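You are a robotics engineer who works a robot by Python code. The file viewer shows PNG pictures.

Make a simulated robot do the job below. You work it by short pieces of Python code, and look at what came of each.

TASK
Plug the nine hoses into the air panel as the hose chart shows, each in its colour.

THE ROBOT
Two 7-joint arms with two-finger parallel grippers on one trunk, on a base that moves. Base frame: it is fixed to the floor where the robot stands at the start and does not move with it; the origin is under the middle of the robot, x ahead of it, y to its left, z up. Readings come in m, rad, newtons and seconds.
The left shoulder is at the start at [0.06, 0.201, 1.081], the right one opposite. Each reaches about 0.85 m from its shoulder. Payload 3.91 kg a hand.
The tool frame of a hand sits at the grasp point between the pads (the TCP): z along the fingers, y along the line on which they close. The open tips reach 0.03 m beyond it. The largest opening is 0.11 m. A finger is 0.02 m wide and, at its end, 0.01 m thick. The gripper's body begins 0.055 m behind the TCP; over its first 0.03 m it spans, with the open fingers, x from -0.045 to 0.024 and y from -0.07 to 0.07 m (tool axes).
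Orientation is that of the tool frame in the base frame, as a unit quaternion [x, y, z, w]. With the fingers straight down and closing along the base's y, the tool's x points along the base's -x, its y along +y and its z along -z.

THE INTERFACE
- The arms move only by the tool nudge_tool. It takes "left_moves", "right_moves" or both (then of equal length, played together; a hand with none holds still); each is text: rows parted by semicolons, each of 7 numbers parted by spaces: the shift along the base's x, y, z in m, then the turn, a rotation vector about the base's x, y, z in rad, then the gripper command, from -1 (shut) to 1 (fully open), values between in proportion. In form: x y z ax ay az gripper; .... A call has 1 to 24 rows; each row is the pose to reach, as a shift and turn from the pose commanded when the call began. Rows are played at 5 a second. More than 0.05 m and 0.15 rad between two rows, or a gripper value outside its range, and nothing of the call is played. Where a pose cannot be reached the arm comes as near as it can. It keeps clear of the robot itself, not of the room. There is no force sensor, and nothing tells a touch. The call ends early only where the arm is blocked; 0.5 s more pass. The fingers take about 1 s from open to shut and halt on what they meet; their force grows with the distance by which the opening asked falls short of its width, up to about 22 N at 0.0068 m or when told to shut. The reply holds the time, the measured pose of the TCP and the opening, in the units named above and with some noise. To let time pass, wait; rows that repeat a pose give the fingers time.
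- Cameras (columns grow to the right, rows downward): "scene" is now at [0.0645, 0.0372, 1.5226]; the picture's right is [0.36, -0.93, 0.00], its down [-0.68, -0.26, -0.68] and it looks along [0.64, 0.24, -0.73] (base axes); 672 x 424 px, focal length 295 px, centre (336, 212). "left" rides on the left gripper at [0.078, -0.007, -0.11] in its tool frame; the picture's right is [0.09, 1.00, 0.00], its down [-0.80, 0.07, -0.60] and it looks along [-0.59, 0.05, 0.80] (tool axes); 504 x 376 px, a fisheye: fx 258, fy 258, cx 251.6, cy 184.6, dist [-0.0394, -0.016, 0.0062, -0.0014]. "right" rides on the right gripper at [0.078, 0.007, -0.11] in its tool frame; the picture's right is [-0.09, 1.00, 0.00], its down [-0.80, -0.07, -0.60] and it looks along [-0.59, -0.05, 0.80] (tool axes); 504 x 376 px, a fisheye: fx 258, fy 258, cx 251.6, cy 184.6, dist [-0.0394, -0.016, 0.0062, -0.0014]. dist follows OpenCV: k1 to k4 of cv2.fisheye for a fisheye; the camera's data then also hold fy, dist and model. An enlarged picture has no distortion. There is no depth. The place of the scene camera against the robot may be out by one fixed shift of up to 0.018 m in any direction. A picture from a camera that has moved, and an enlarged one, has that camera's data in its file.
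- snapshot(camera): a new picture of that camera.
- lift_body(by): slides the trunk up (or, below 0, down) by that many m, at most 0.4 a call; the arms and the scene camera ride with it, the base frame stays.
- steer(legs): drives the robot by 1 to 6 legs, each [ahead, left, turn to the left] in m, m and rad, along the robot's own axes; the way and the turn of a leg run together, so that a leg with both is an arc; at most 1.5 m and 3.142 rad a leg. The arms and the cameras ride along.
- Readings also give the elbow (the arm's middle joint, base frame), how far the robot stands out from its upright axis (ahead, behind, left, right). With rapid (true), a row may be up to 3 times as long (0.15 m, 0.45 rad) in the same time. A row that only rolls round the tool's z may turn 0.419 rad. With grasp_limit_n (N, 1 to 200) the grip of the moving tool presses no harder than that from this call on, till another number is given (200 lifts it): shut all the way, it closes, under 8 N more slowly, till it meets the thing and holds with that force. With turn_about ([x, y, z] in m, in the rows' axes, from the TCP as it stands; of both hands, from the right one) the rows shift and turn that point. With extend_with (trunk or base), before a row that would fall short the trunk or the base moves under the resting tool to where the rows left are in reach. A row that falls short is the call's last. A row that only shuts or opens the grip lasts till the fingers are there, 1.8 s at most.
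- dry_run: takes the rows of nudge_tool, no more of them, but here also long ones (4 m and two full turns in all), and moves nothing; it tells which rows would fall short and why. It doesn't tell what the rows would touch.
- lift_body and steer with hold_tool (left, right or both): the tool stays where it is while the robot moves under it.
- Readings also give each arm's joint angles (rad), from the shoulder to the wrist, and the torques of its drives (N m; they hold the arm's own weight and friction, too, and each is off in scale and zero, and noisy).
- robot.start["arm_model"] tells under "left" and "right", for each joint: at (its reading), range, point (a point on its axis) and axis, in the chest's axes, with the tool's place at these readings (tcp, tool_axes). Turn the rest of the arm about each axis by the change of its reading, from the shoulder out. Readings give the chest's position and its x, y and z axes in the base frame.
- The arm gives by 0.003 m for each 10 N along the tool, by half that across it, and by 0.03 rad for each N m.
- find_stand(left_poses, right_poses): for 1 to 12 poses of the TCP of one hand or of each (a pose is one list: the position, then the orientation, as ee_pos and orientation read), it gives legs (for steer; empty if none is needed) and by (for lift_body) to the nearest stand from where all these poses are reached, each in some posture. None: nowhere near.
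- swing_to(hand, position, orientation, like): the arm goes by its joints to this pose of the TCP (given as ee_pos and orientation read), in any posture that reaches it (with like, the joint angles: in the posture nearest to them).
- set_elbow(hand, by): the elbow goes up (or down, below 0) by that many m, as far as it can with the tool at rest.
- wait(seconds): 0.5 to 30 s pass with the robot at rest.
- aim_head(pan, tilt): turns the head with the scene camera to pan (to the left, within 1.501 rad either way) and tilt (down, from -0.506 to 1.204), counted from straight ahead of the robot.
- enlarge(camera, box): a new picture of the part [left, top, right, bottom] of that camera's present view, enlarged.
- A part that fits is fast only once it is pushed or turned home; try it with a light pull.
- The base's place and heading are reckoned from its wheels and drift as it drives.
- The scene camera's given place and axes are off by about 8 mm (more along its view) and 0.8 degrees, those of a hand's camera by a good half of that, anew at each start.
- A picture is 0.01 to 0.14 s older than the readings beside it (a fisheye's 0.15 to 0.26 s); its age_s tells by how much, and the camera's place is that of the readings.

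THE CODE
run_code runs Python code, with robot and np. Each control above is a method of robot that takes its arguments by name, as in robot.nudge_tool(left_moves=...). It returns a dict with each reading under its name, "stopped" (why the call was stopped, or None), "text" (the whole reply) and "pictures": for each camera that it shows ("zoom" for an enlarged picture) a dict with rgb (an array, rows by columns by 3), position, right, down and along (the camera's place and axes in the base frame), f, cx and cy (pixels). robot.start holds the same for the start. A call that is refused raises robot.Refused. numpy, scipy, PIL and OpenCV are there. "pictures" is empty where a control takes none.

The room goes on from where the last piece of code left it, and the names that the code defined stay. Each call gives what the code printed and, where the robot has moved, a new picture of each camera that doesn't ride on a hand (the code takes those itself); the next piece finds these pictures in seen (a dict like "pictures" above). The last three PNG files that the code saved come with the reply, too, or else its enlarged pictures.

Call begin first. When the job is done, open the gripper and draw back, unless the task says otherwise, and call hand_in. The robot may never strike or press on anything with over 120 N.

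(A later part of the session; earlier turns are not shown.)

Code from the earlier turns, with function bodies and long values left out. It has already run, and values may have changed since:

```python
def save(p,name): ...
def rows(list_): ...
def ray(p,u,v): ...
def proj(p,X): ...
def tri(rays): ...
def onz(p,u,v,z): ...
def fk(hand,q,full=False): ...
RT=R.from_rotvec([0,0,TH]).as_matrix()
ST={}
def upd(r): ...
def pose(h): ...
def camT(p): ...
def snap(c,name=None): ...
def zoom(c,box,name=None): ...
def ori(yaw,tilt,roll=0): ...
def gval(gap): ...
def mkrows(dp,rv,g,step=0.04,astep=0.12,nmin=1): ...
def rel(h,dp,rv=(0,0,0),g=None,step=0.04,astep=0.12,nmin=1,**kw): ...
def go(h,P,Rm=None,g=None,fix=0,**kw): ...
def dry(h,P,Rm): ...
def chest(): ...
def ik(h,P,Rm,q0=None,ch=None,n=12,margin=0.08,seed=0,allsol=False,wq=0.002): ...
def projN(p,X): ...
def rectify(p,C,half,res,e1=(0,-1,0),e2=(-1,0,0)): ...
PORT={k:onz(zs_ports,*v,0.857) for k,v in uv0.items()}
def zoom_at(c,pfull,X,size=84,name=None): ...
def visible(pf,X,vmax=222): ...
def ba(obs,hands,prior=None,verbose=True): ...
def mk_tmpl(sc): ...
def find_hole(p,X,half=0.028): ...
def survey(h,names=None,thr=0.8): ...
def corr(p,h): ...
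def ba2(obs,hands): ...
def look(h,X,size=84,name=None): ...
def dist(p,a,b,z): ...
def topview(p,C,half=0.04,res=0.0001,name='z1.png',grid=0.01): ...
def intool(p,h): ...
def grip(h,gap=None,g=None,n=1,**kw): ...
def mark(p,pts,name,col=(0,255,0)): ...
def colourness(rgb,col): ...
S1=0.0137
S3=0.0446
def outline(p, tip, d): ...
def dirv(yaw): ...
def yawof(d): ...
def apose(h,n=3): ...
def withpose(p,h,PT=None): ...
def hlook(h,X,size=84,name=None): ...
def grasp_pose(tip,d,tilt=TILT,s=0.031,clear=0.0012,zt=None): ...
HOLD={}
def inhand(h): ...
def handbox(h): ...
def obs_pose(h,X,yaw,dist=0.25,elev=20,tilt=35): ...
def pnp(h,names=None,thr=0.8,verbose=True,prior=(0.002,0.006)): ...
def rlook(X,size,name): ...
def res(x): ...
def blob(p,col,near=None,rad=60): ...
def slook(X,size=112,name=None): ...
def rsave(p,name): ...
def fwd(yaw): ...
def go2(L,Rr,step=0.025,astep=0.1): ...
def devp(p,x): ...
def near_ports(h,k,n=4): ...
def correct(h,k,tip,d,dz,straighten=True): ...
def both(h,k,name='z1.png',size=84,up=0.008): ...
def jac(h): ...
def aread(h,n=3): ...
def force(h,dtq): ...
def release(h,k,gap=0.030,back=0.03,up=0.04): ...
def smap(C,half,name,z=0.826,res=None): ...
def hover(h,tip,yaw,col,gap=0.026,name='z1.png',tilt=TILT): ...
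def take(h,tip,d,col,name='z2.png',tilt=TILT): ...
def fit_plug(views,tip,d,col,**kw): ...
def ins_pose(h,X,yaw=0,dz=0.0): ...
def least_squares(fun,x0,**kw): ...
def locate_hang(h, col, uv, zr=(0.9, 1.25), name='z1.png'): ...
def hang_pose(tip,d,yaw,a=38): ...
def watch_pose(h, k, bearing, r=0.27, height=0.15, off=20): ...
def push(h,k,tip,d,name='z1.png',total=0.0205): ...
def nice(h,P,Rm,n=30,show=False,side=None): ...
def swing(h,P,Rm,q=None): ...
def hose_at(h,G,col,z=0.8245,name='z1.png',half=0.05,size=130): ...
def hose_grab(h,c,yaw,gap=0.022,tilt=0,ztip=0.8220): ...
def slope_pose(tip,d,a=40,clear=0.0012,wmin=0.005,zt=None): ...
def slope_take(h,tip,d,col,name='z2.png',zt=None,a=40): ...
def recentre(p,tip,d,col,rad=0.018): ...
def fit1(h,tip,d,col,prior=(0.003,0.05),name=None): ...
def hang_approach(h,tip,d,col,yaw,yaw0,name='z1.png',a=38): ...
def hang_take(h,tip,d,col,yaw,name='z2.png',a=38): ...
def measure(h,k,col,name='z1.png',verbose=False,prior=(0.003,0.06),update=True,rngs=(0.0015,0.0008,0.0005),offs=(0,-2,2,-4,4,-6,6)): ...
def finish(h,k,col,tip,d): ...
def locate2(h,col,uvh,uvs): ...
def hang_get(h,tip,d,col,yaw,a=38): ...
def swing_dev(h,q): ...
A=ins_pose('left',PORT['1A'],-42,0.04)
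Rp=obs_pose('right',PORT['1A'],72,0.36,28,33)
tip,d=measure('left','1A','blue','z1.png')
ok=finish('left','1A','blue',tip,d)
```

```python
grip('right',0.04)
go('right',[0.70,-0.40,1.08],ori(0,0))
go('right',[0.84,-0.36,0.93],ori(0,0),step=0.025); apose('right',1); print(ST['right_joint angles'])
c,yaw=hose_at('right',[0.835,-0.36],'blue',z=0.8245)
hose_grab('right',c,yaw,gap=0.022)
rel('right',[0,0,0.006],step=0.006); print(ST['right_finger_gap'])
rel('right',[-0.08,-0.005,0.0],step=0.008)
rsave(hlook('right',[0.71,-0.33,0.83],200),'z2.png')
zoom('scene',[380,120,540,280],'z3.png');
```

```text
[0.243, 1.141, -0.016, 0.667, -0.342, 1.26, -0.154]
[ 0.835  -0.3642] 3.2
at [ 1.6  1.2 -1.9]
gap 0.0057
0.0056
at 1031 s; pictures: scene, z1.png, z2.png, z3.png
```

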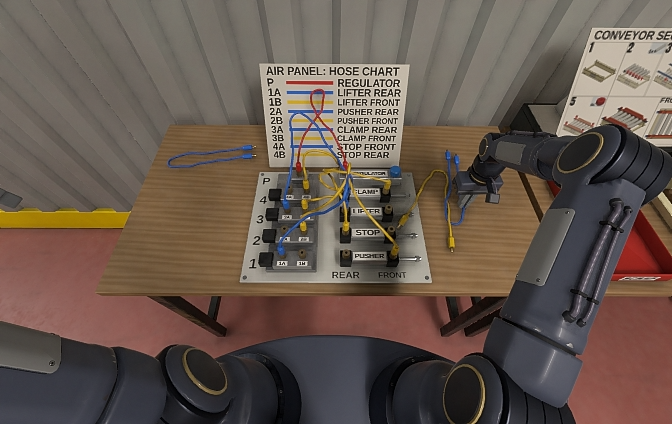

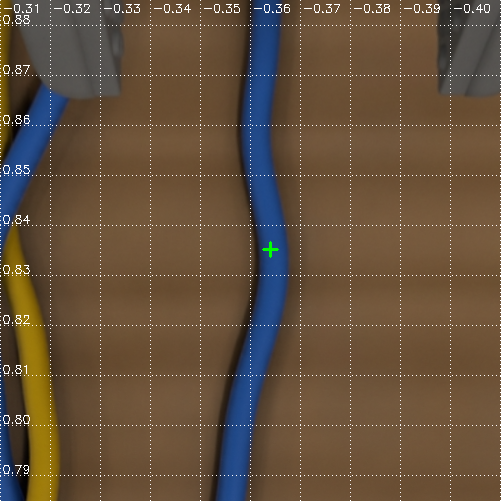

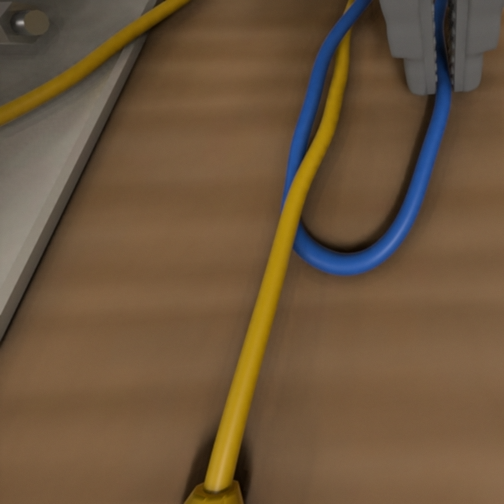

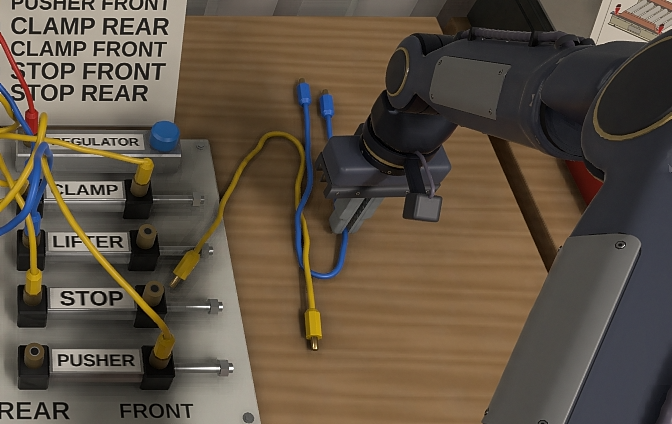

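```python
go('right',[0.75,-0.38,0.97],ori(3,0),step=0.012)
zoom('scene',[380,100,560,280],'z1.png')
go('right',[0.74,-0.39,1.09],ori(3,0),step=0.012)
zoom('scene',[370,80,580,280],'z2.png');
```

```text
at 1036 s; pictures: scene, z1.png, z2.png
```

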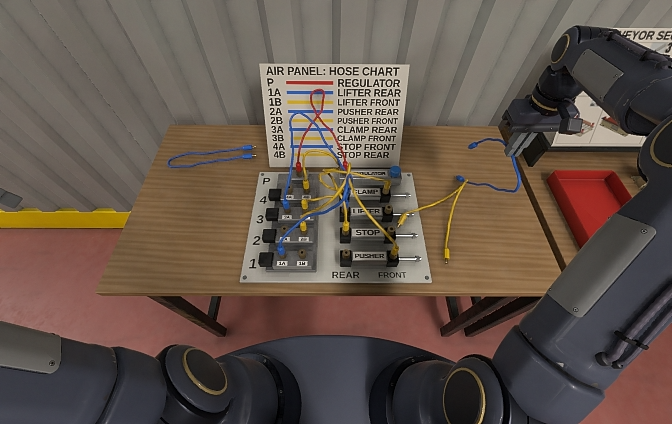

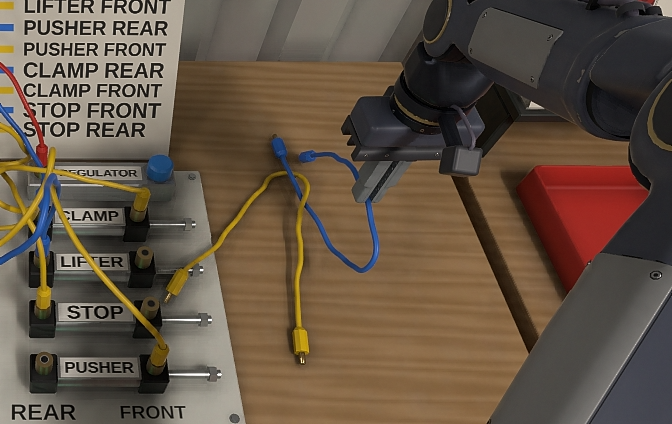

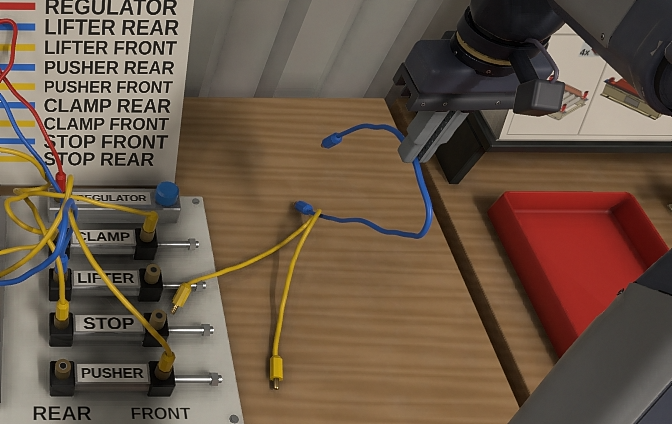

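```python
print(dry('right',[0.68,-0.38,1.12],ori(3,-30)), ST['right_joint angles'])
go('right',[0.68,-0.37,1.12],ori(3,-28),step=0.012,astep=0.06)
zoom('scene',[370,80,580,280],'z1.png'); print(ST['right_joint angles'])
```

```text
every row is in reach [0.244, 0.625, 0.007, 1.094, -0.353, 1.34, -0.223]
[0.154, 0.74, -0.059, 0.915, -0.408, 1.904, -0.22]
at 1040 s; pictures: scene, z1.png
```

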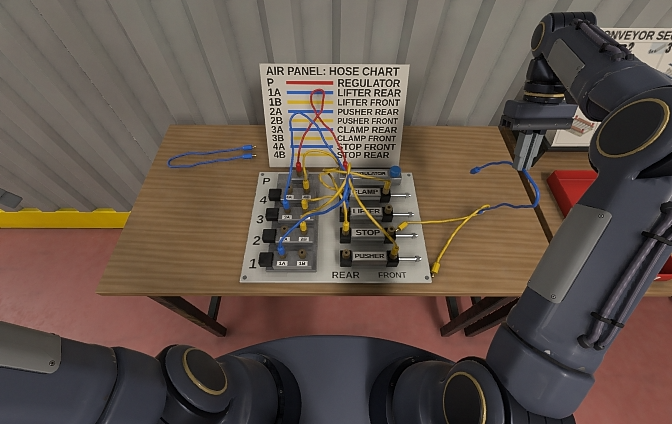

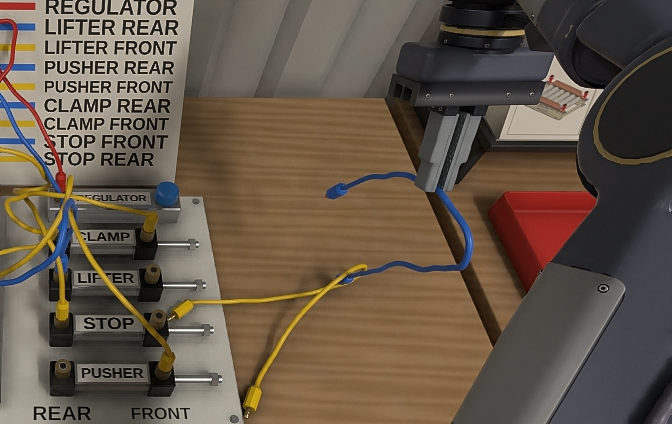

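```python
pf=withpose(snap('right'),'right'); rsave(pf,'right.png')
ps=corr(zoom('scene',[435,180,547,251],'z1.png'),'scene')
rsave(hlook('right',[0.66,-0.36,0.88],110),'z2.png')
```

```text
at 1040 s; pictures: right.png, z1.png, z2.png
```

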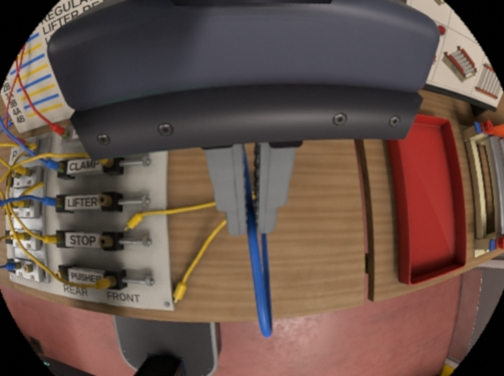

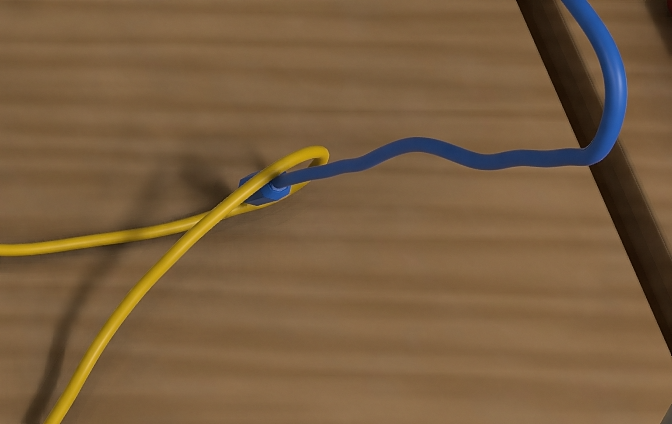

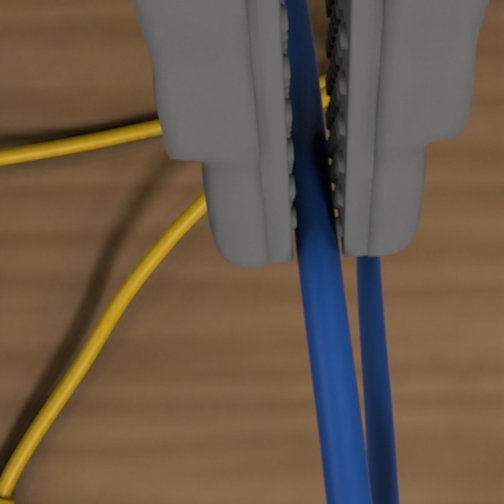

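```python
go('right',[0.71,-0.37,1.19],ori(3,-15),step=0.010,astep=0.05)
zoom('scene',[380,120,580,290],'z1.png')
go('right',[0.70,-0.37,1.26],ori(3,-5),step=0.010,astep=0.05); upd(robot.wait(seconds=2))
zoom('scene',[380,100,580,290],'z2.png'); print(ST['right_joint angles'])
```

```text
[0.084, 0.538, -0.016, 0.752, -0.374, 1.885, -0.241]
at 1047 s; pictures: scene, z1.png, z2.png
```

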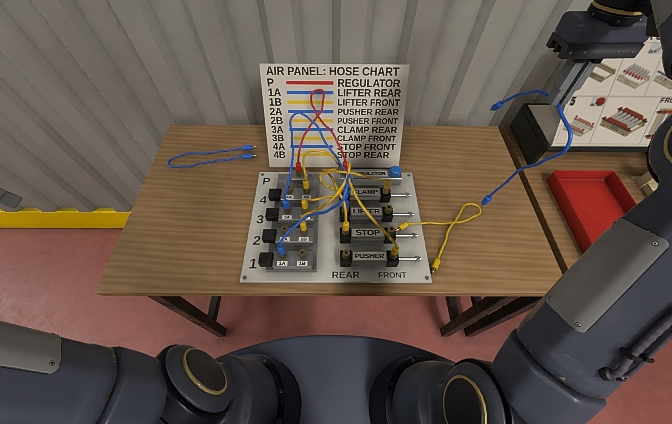

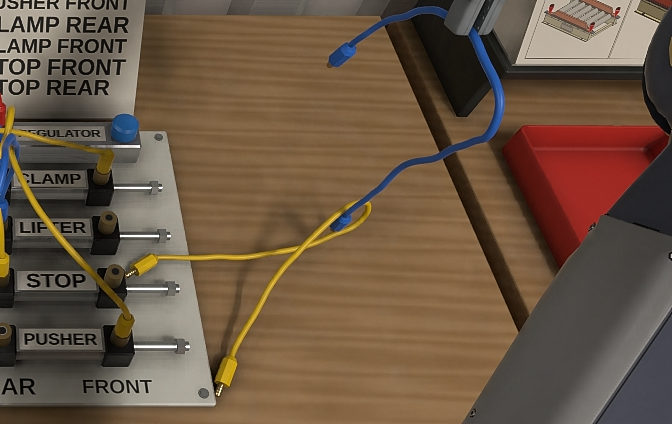

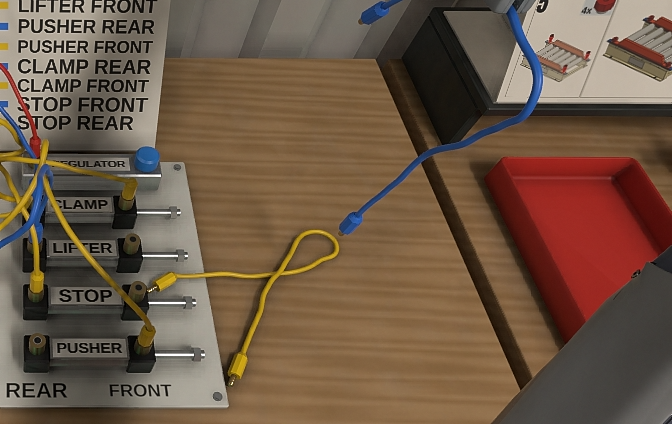

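```python
print(dry('right',[0.60,-0.27,1.37],ori(15,5)))
go('right',[0.63,-0.33,1.33],ori(10,0),step=0.015)
go('right',[0.60,-0.26,1.38],ori(15,5),step=0.012)
Pl,Rl=obs_pose('left',[0.60,-0.25,1.10],-72,0.36,25,38); print(Pl)
grip('left',0.05); go('left',[0.54,0.20,1.24],ori(-55,35)); go('left',Pl,Rl); upd(robot.wait(seconds=3))
rsave(snap('left'),'left.png'); print(ST['left_joint angles'],ST['right_joint angles'])
```

```text
every row is in reach
[ 0.5459 -0.0618  1.2135]
[-0.045, 0.267, 0.771, 1.862, -0.169, 0.749, -0.421] [-0.192, 0.194, 0.122, 0.976, -0.394, 1.967, -0.117]
at 1061 s; pictures: scene, left.png
```

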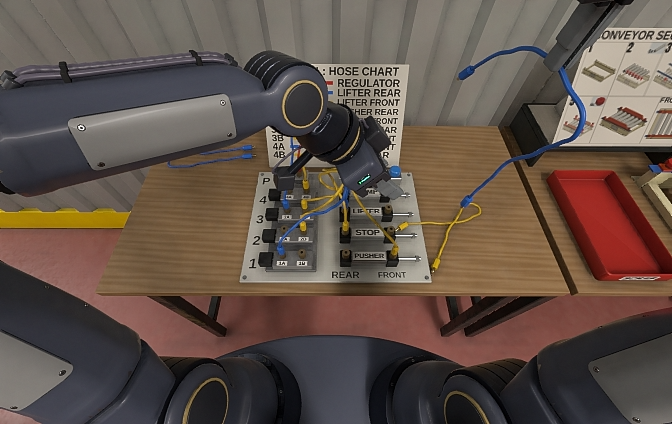

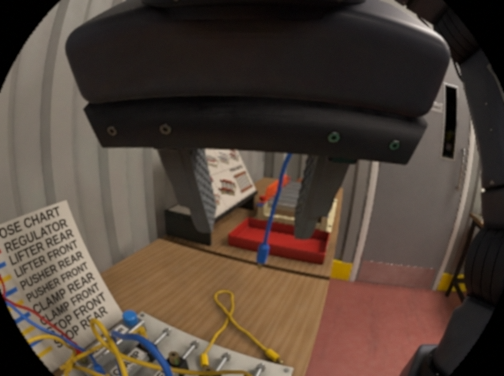

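```python
tip,d=locate2('left','blue',(263.5,253),(467,202))
hang_get('left',tip,d,'blue',-68)
print(ST['left_joint angles'],ST['right_joint angles'])
```

```text
[ 0.6004 -0.2597  1.0608] [0.00046332798914438975, 0.00046332798914440433]
[ 0.6065 -0.2595  1.0338] [ 0.1136  0.0262 -0.9932] (60, 50)
[ 0.6072 -0.2583  1.0313] [ 0.1074  0.0501 -0.993 ] (62, 55)
e [-1.2  1.   3.9] (60, 57)
gap 0.0146 (array([ 0.0182, -0.0001,  0.0479]), array([0.6001, 0.    , 0.7999])) (32, 28)
[-0.723, 0.867, 0.267, 1.552, -0.721, 0.442, 0.185] [-0.192, 0.192, 0.122, 0.977, -0.394, 1.967, -0.117]
at 1071 s; pictures: scene, z1.png, z2.png
```

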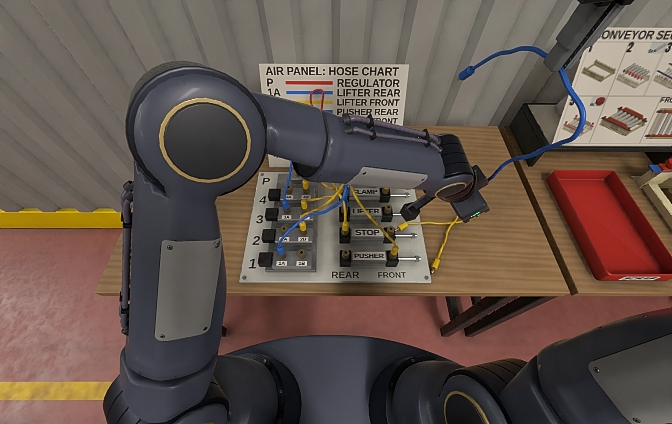

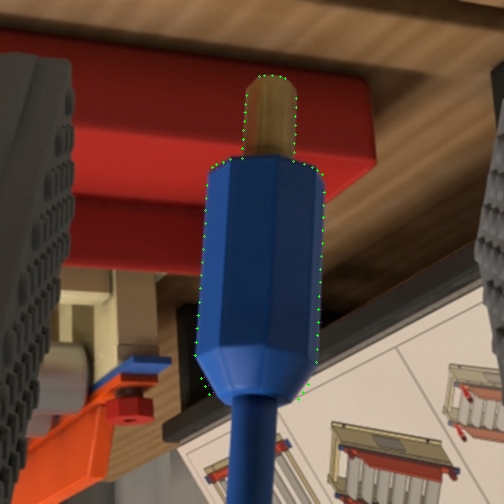

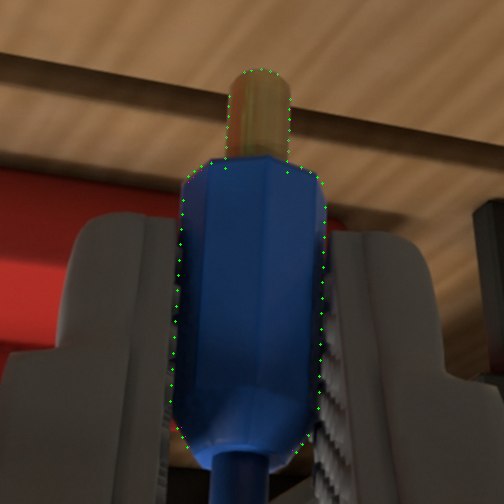

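```python
go2(ins_pose('left',[0.61,-0.19,1.13],-62),([0.62,-0.39,1.29],ori(-70,0)),step=0.02,astep=0.08)
go2(ins_pose('left',[0.60,-0.19,1.26],-60),([0.62,-0.42,1.23],ori(-90,0)),step=0.02)
go2(ins_pose('left',[0.60,-0.21,1.39],-60),([0.62,-0.40,1.26],ori(-90,0)),step=0.02)
grip('right',0.06,grasp_limit_n=200)
rel('right',[0,-0.08,0.04],step=0.02)
upd(robot.wait(seconds=3))
snap('scene','z1.png')
go('right',[0.58,-0.52,1.26],ori(-40,0))
A=ins_pose('left',[0.62,-0.14,1.42],-30); print(dry('left',*A))
go('left',*A,step=0.015,astep=0.06)
swing('right',[0.52,-0.42,1.18],ori(35,35))
Pr,Rr=obs_pose('right',[0.66,-0.19,1.08],45,0.33,25,38); print(Pr)
grip('right',0.05); go('right',Pr,Rr); upd(robot.wait(seconds=3))
rsave(snap('right'),'right.png')
```

```text
every row is in reach
right [0.63, -0.15, -0.169, 1.801, 0.372, 1.178, -1.587] [ 0.21 -0.29  1.45]
[ 0.5432 -0.3146  1.1839]
at 1099 s; pictures: scene, z1.png, right.png
```

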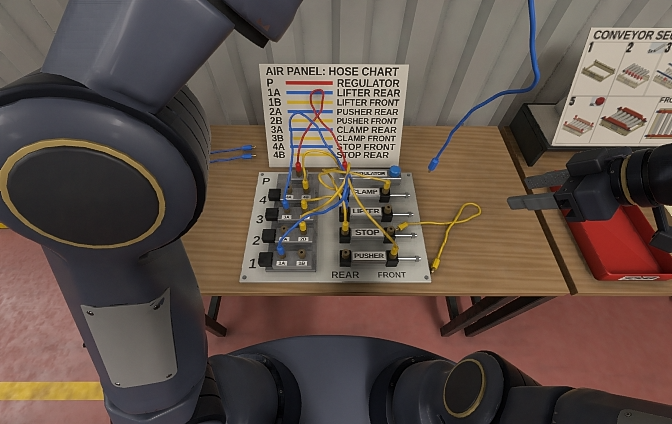

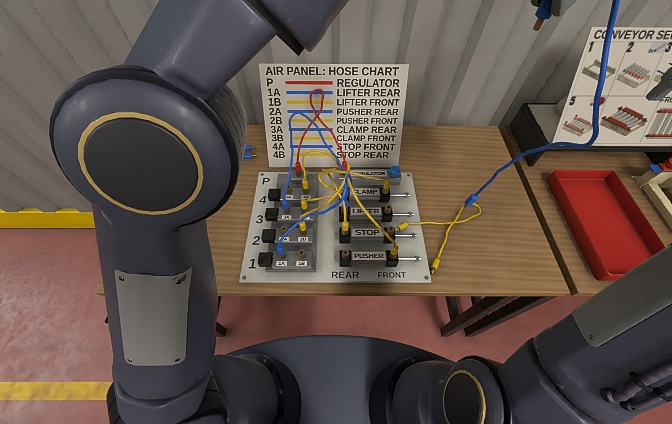

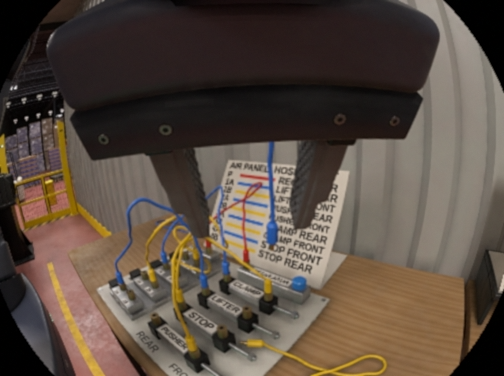

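```python
tip,d=locate2('right','blue',(272,232),(433,163))
hang_get('right',tip,d,'blue',8)
go2(ins_pose('left',[0.62,-0.02,1.34],-40),ins_pose('right',[0.63,-0.20,1.12],40))
go2(ins_pose('left',[0.68,0.14,1.20],-70),ins_pose('right',[0.62,-0.16,1.14],55))
print(ST['left_joint angles'],ST['right_joint angles'])
for h in('left','right'):
    q=nice(h,*pose(h)); print(h,q.round(2),swing_dev(h,q))
rsave(snap('left'),'left.png')
```

```text
[ 0.7015 -0.2068  1.0643] [0.00027317871575652334, 0.0002731787157565306]
[ 0.7007 -0.2039  1.0365] [-0.0138  0.0559 -0.9983] (62, 52)
[ 0.7024 -0.2051  1.0364] [-0.0455  0.0778 -0.9959] (63, 63)
e [-5.5  2.2  2.6] (63, 63)
gap 0.0136 (array([0.0179, 0.0002, 0.0455]), array([0.6263, 0.    , 0.7796])) (23, 19)
[0.084, 0.251, 0.229, 1.433, 0.185, 1.23, -1.176] [1.37, 0.485, 1.792, 1.916, -0.501, 0.93, -0.461]
left [-0.09  0.25 -0.    1.43  0.26  1.24 -1.23] 0.002565768090802521
right [-0.03 -0.01  0.    1.92  0.26  0.86 -1.12] 0.0696146723745671
at 1114 s; pictures: scene, z1.png, z2.png, left.png
```

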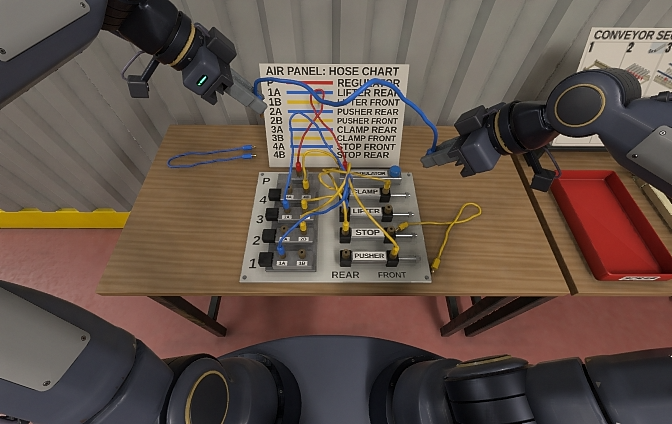

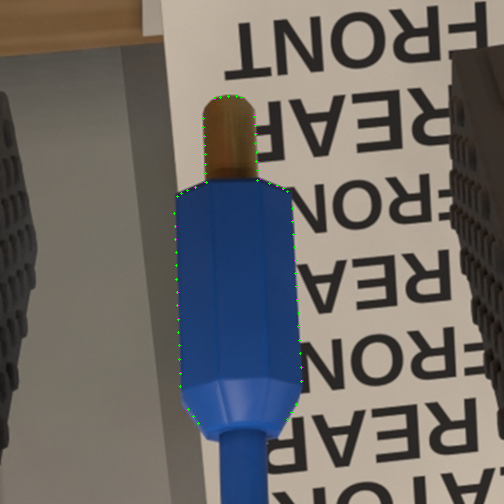

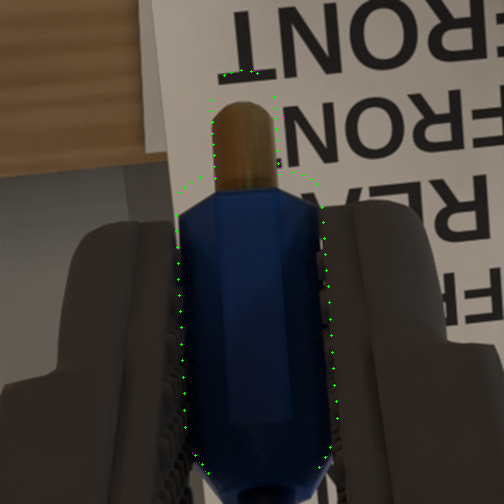

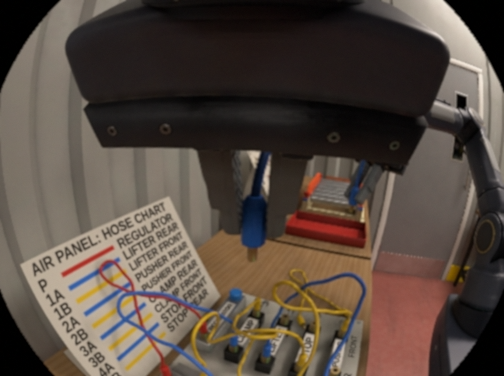

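```python
apose('right',1)
t_,d_=inhand('right')
pa=hlook('right',t_-0.022*d_,84); pb=hlook('left',t_-0.022*d_,84)
mark(pa,[t_,t_-S1*d_,t_-S3*d_],'z1.png'); mark(pb,[t_,t_-S1*d_,t_-S3*d_],'z2.png')
```

```text
at 1114 s; pictures: scene, z1.png, z2.png
```

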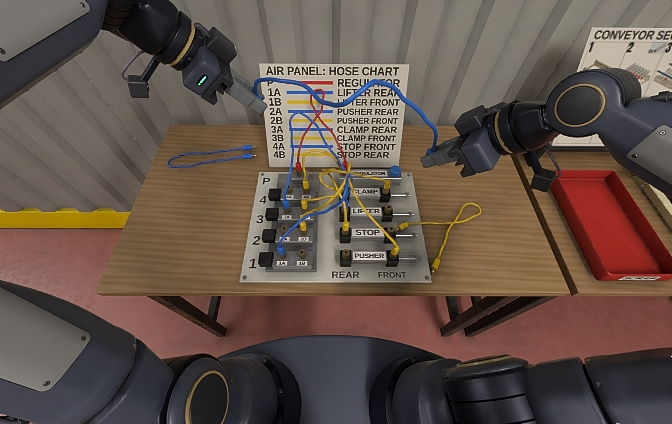

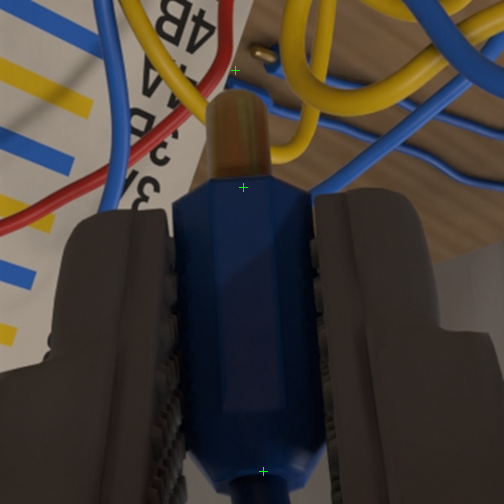

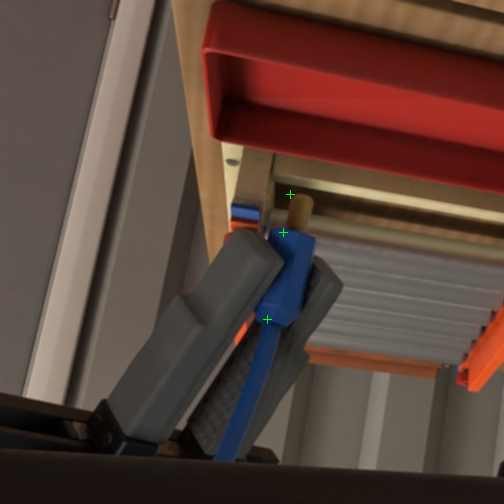

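```python
Pt,Tt=pose('right')
o,r_=ray(pa,237,103); t0=o+r_*np.linalg.norm(t_-o)
t1,d1,q=fit_plug([pa,pb],t0,d_,'blue',mode='free',vk=[('pin','sh','tip'),('pin','sh','tip','side','cone')],prior=(0.003,0.08),ny=Tt[:,1],rngs=(0.003,0.0015,0.0008),name='z1.png')
print(Tt.T@(t1-Pt),Tt.T@d1,q,HOLD['right'])
```

```text
[ 0.0128 -0.0004  0.0481] [ 0.5714 -0.0007  0.8207] (78, 53) (array([0.0179, 0.0002, 0.0455]), array([0.6263, 0.    , 0.7796]))
at 1114 s; pictures: z1.png
```

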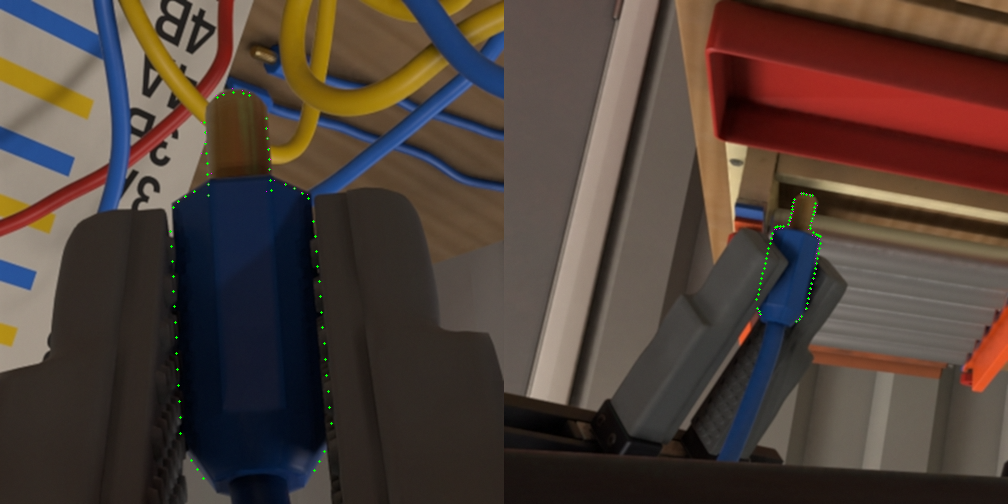

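```python
HOLD['right']=(Tt.T@(t1-Pt),Tt.T@d1)
go('left',*ins_pose('left',[0.57,0.05,1.18],-30),step=0.02)
swing('right',*pose('right'))
W=watch_pose('left','STF',-42,0.29,0.16); print(W[0],dry('left',*W))
A=ins_pose('right',PORT['STF']-0.08*fwd(92),92,0.045); print(dry('right',*A))
go2(ins_pose('left',[0.55,0.0,1.10],-22),ins_pose('right',[0.63,-0.22,1.06],92),step=0.02)
go2(W,A,step=0.02)
rsave(hlook('left',PORT['STF']+[0,-0.02,0.04],160),'z1.png')
rsave(snap('right'),'z2.png'); print(ST['left_joint angles'],ST['right_joint angles'])
```

```text
right [0.442, -0.012, 0.461, 1.916, 0.276, 0.869, -1.138] [ 0.24 -0.31  1.44]
[0.5454 0.0126 0.9998] every row is in reach
every row is in reach
[-0.339, 0.564, 0.368, 2.395, -1.997, 0.632, 2.049] [0.581, 0.63, 0.344, 1.709, 0.052, 0.923, -1.927]
at 1124 s; pictures: scene, z1.png, z2.png
```

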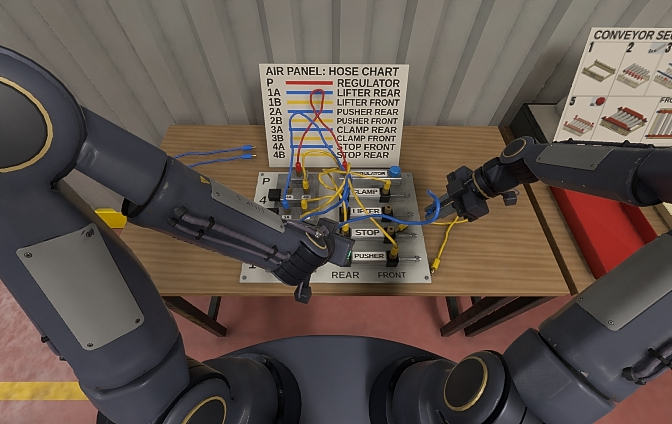

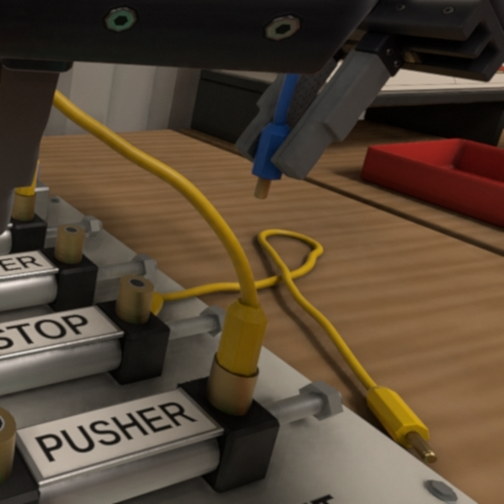

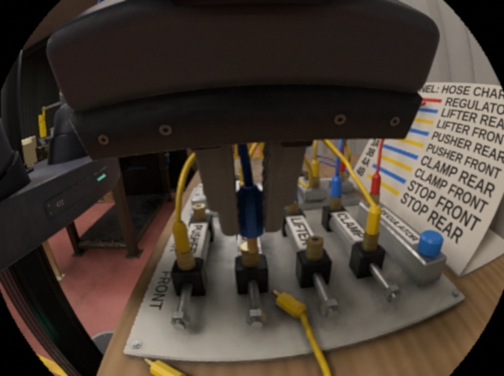

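```python
go('right',*ins_pose('right',PORT['STF'],88,0.028),step=0.012)
go('right',*ins_pose('right',PORT['STF'],88,0.013),step=0.012)
tip,d=measure('right','STF','blue','z1.png')
```

```text
[(0, 59, -0.7), (-2, 63, -0.7), (2, 41, 2.7), (-4, 43, -2.7), (4, 39, 3.0), (-6, 33, -6.5), (6, 35, 5.5)]
off mm [-1.6 -2.4 12.9] lean deg [-0.1  1.3] (75, 65) vs held [-0.2 -0.6  0.4] devs [array([-0.8, -0.1, -0.7, -0.9,  1.1,  0.9]), array([-1.5,  0.1, -2.2, -2. , -2.3,  2.7])]
at 1128 s; pictures: scene, z1.png
```

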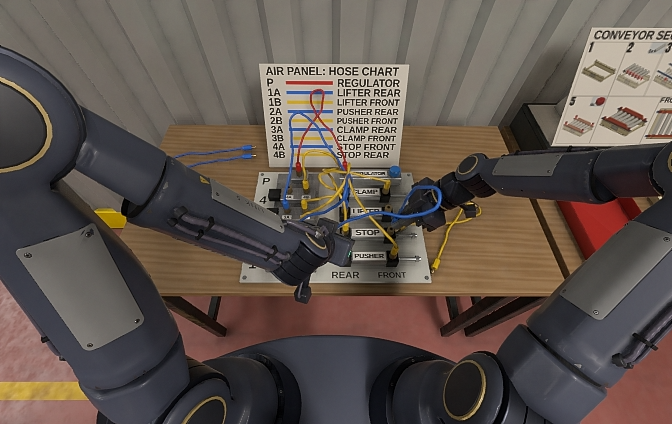

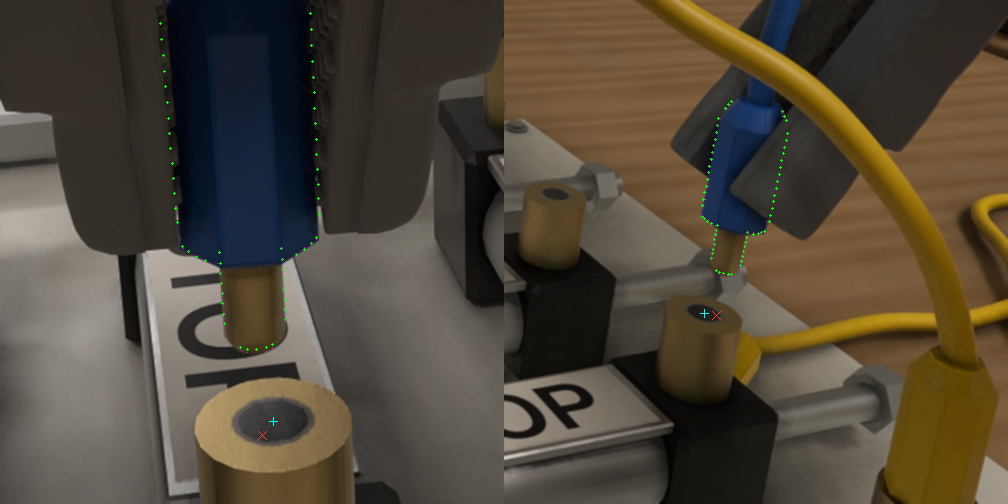

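```python
ok=finish('right','STF','blue',tip,d)
if ok:
    go('left',*ins_pose('left',[0.55,0.04,1.14],-30),step=0.02)
    zoom('scene',[300,130,520,290],'z3.png')
```

```text
off mm [0.3 0.4 4.5] lean deg [-0.1 -0.7] (77, 59) vs held [-0.  -0.1 -0.1] devs [array([ 0. , -0.5, -0.7, -1.3,  0.4, -0.4]), array([-1.1,  0.5, -1.9, -2. ,  0.6,  0.6])]
5.0:5.3/-4N 11.0:9.2/-9N 15.0:12.0/-10N 18.0:14.3/-13N 20.5:14.3/-20N 14.6:14.3/-2N 13.4:14.2/2N 12.2:14.2/9N HOME
at 1149 s; pictures: scene, z1.png, z2.png, z3.png
```

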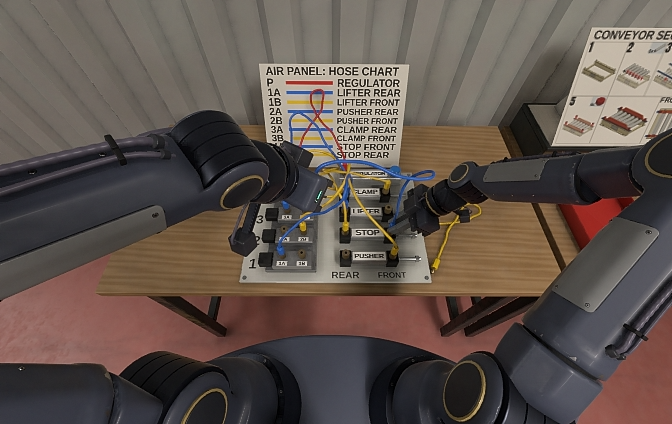

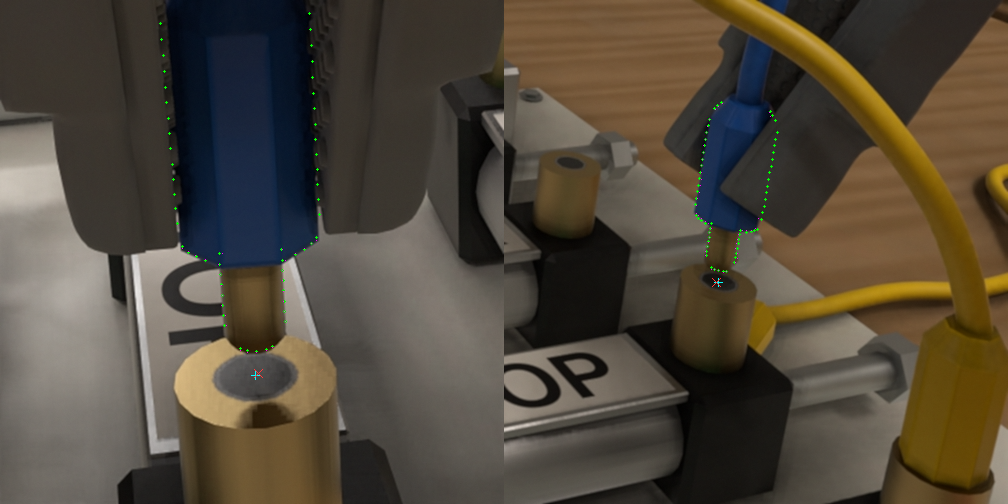

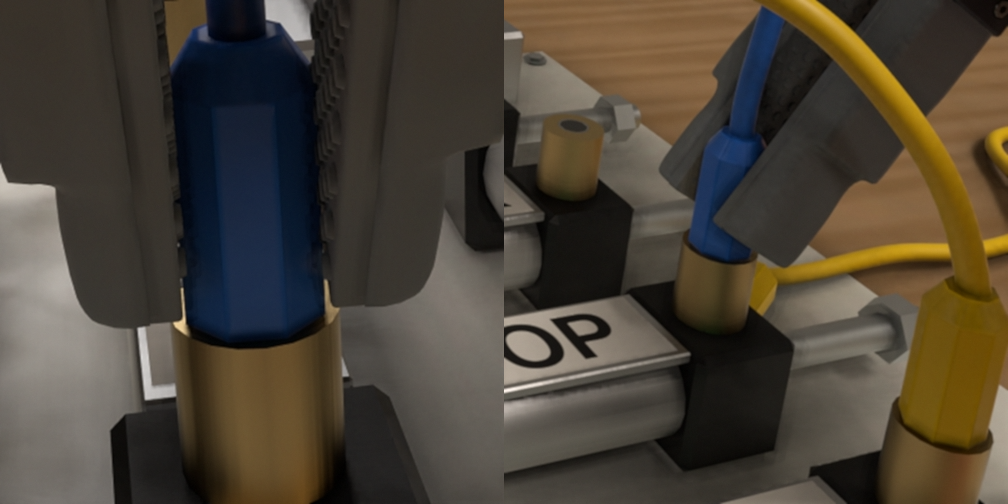

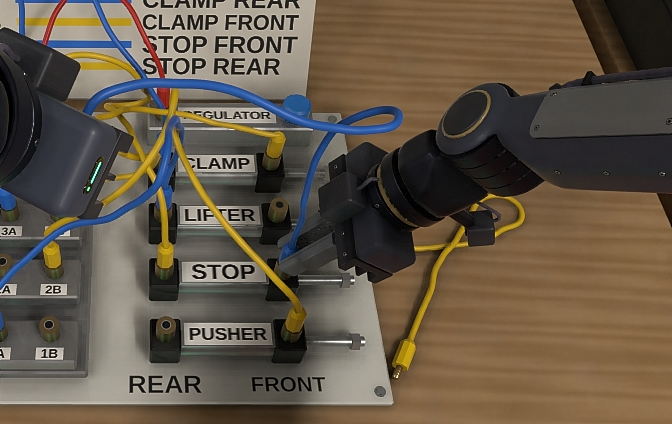

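```python
release('right','STF',back=0.04,up=0.025)
rel('right',-0.08*fwd(88)+[0,0,0.02],step=0.015)
go('right',[0.55,-0.30,1.08],ori(60,35)); grip('right',0.06)
go('left',*ins_pose('left',[0.66,0.12,1.13],-60),step=0.02)
A=ins_pose('left',[0.755,0.19,1.03],-86); print(dry('left',*A))
go('left',*A,step=0.015)
go('right',[0.53,-0.10,1.12],ori(35,40))
rsave(snap('right'),'z1.png'); zoom('scene',[235,85,475,290],'z2.png'); print(ST['left_joint angles'],RT.T@np.array(ST['left_elbow']))
```

```text
every row is in reach
[0.269, 0.696, 0.199, 1.232, 0.182, 1.222, -1.688] [0.4504 0.3481 1.3485]
at 1163 s; pictures: scene, z1.png, z2.png
```

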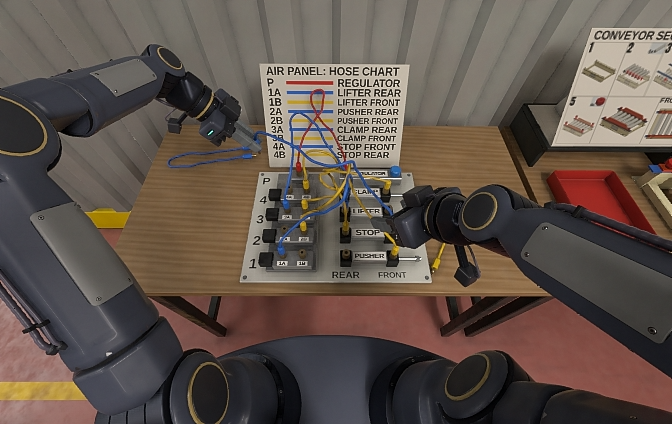

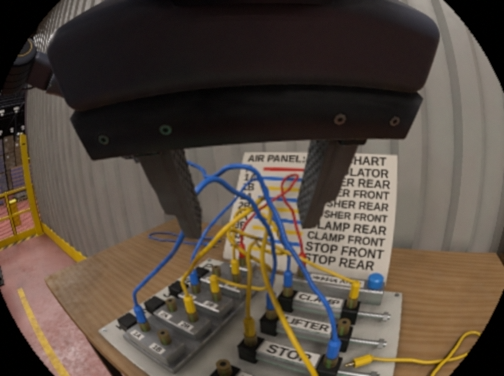

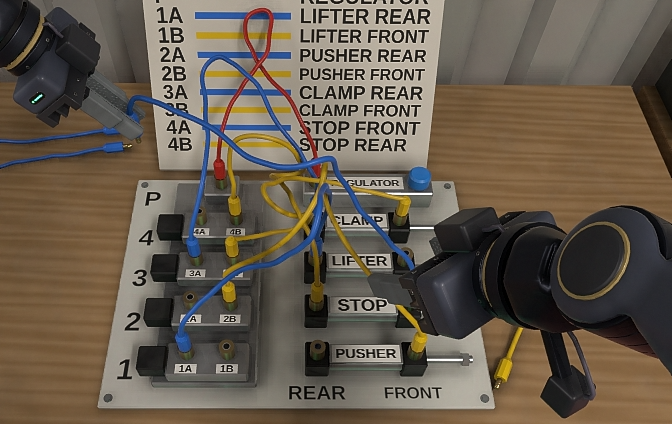

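```python
Rp=obs_pose('right',PORT['4A'],9,0.39,33,50); print(Rp[0],dry('right',*Rp))
go('right',[0.55,0.02,1.15],ori(20,45),step=0.03)
go('right',*Rp,step=0.025); print(ST['right_joint angles'],RT.T@np.array(ST['right_elbow']))
go('left',*ins_pose('left',PORT['4A']-0.05*fwd(-86),-86,0.04),step=0.015)
rsave(hlook('right',PORT['4A']+[0,0.02,0.04],130),'z1.png')
rsave(snap('left'),'z2.png')
```

```text
[0.5768 0.1073 1.0851] every row is in reach
[1.51, -0.819, 2.381, 2.025, -1.075, 0.344, 1.831] [ 0.2293 -0.0491  1.4293]
at 1172 s; pictures: scene, z1.png, z2.png
```

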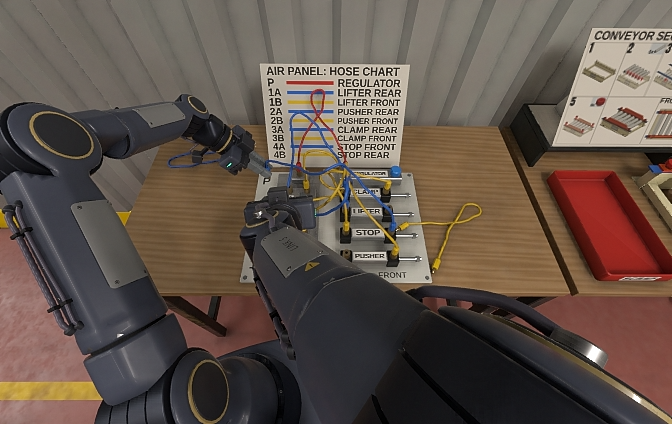

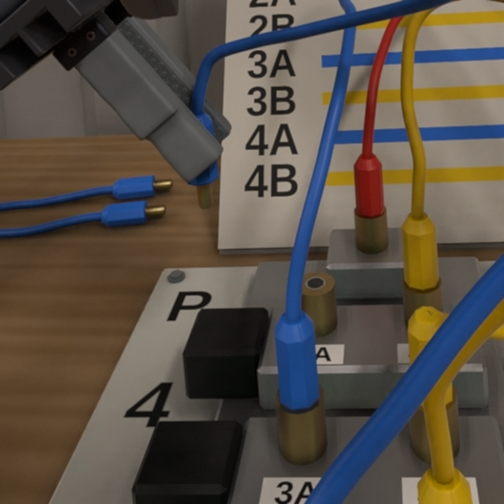

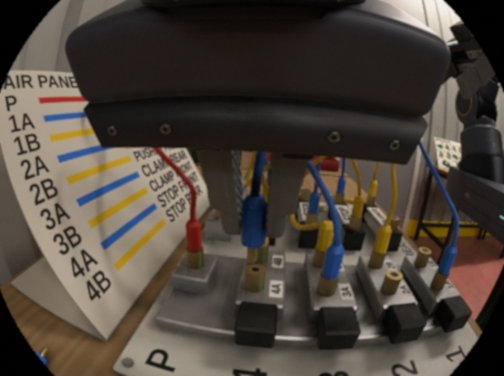

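```python
go('right',*obs_pose('right',PORT['4A'],15.5,0.39,33,50),step=0.02)
go('left',*ins_pose('left',PORT['4A'],-86,0.028),step=0.012)
go('left',*ins_pose('left',PORT['4A'],-86,0.013),step=0.012)
tip,d=measure('left','4A','blue','z1.png')
```

```text
[(0, 43, -0.4), (-2, 40, -0.6), (2, 35, -0.3), (-4, 34, -3.2), (4, 22, 4.7), (-6, 36, -6.0), (6, 31, 6.8)]
off mm [ 1.4  0.3 13.5] lean deg [-0.3 -1.7] (57, 40) vs held [-0.3  0.3  0.3] devs [array([ 0. ,  0.1, -0.1,  0.2, -0. ,  0. ]), array([-0.5, -0.3, -0.3, -0.4,  1.9, -1.5])]
at 1176 s; pictures: scene, z1.png
```

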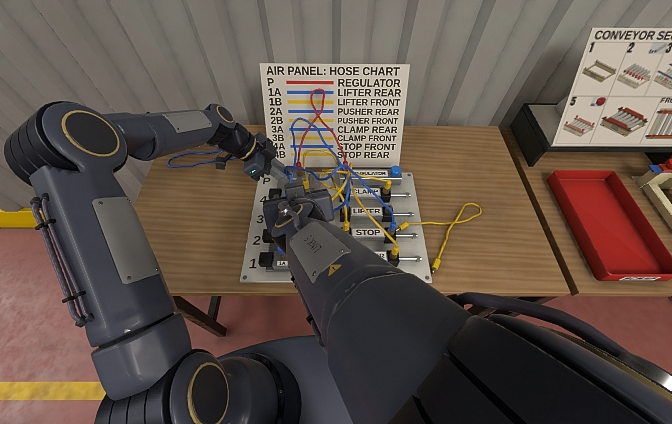

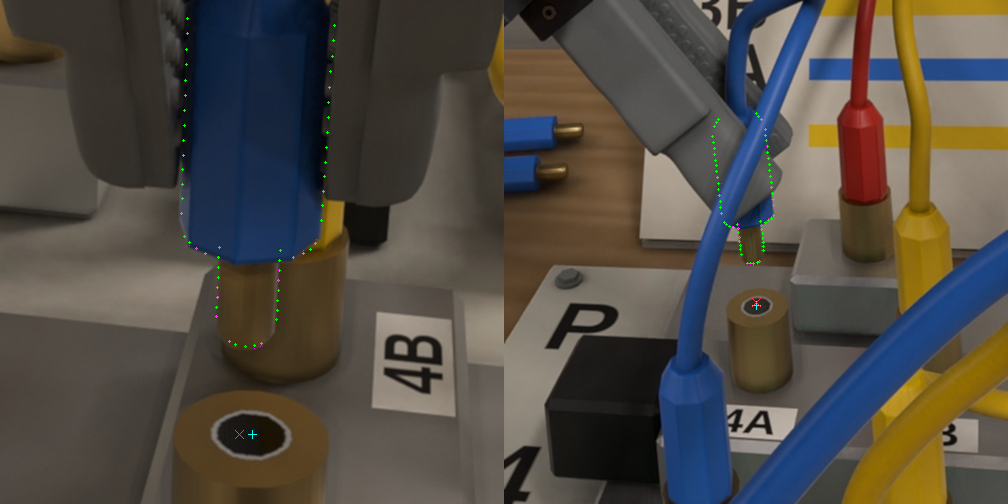

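```python
ok=finish('left','4A','blue',tip,d)
if ok:
    release('left','4A',back=0.04,up=0.025)
    rel('left',-0.08*fwd(-86)+[0,0,0.03],step=0.015)
    rsave(hlook('right',PORT['4A']+[0,0.0,0.03],100),'z3.png')
    go('right',[0.55,-0.05,1.17],ori(25,40),step=0.03)
    go('right',[0.53,-0.35,1.18],ori(20,15))
    swing('right',[0.52,-0.50,1.18],ori(20,10))
    go('left',[0.60,0.48,1.12],ori(-40,15))
```

```text
off mm [0.6 0.5 4.4] lean deg [-0.1 -0.2] (58, 46) vs held [ 0.1 -1.1 -0.6] devs [array([-0.1,  0.9, -1.5,  2.4,  0.2,  0. ]), array([-0.6, -0.3, -0.3, -0.2,  1.9, -1.7])]
5.0:5.5/-5N 11.0:9.2/-8N 15.0:11.3/-15N 18.0:15.7/-12N 20.5:16.0/-18N 16.3:16.0/-7N 15.1:16.0/-4N 13.9:15.9/0N 12.7:15.9/3N 11.5:15.9/5N HOME
right [1.131, 0.01, 0.429, 1.529, -0.12, 1.292, -1.061] [ 0.25 -0.32  1.44]
at 1212 s; pictures: scene, z1.png, z2.png, z3.png
```

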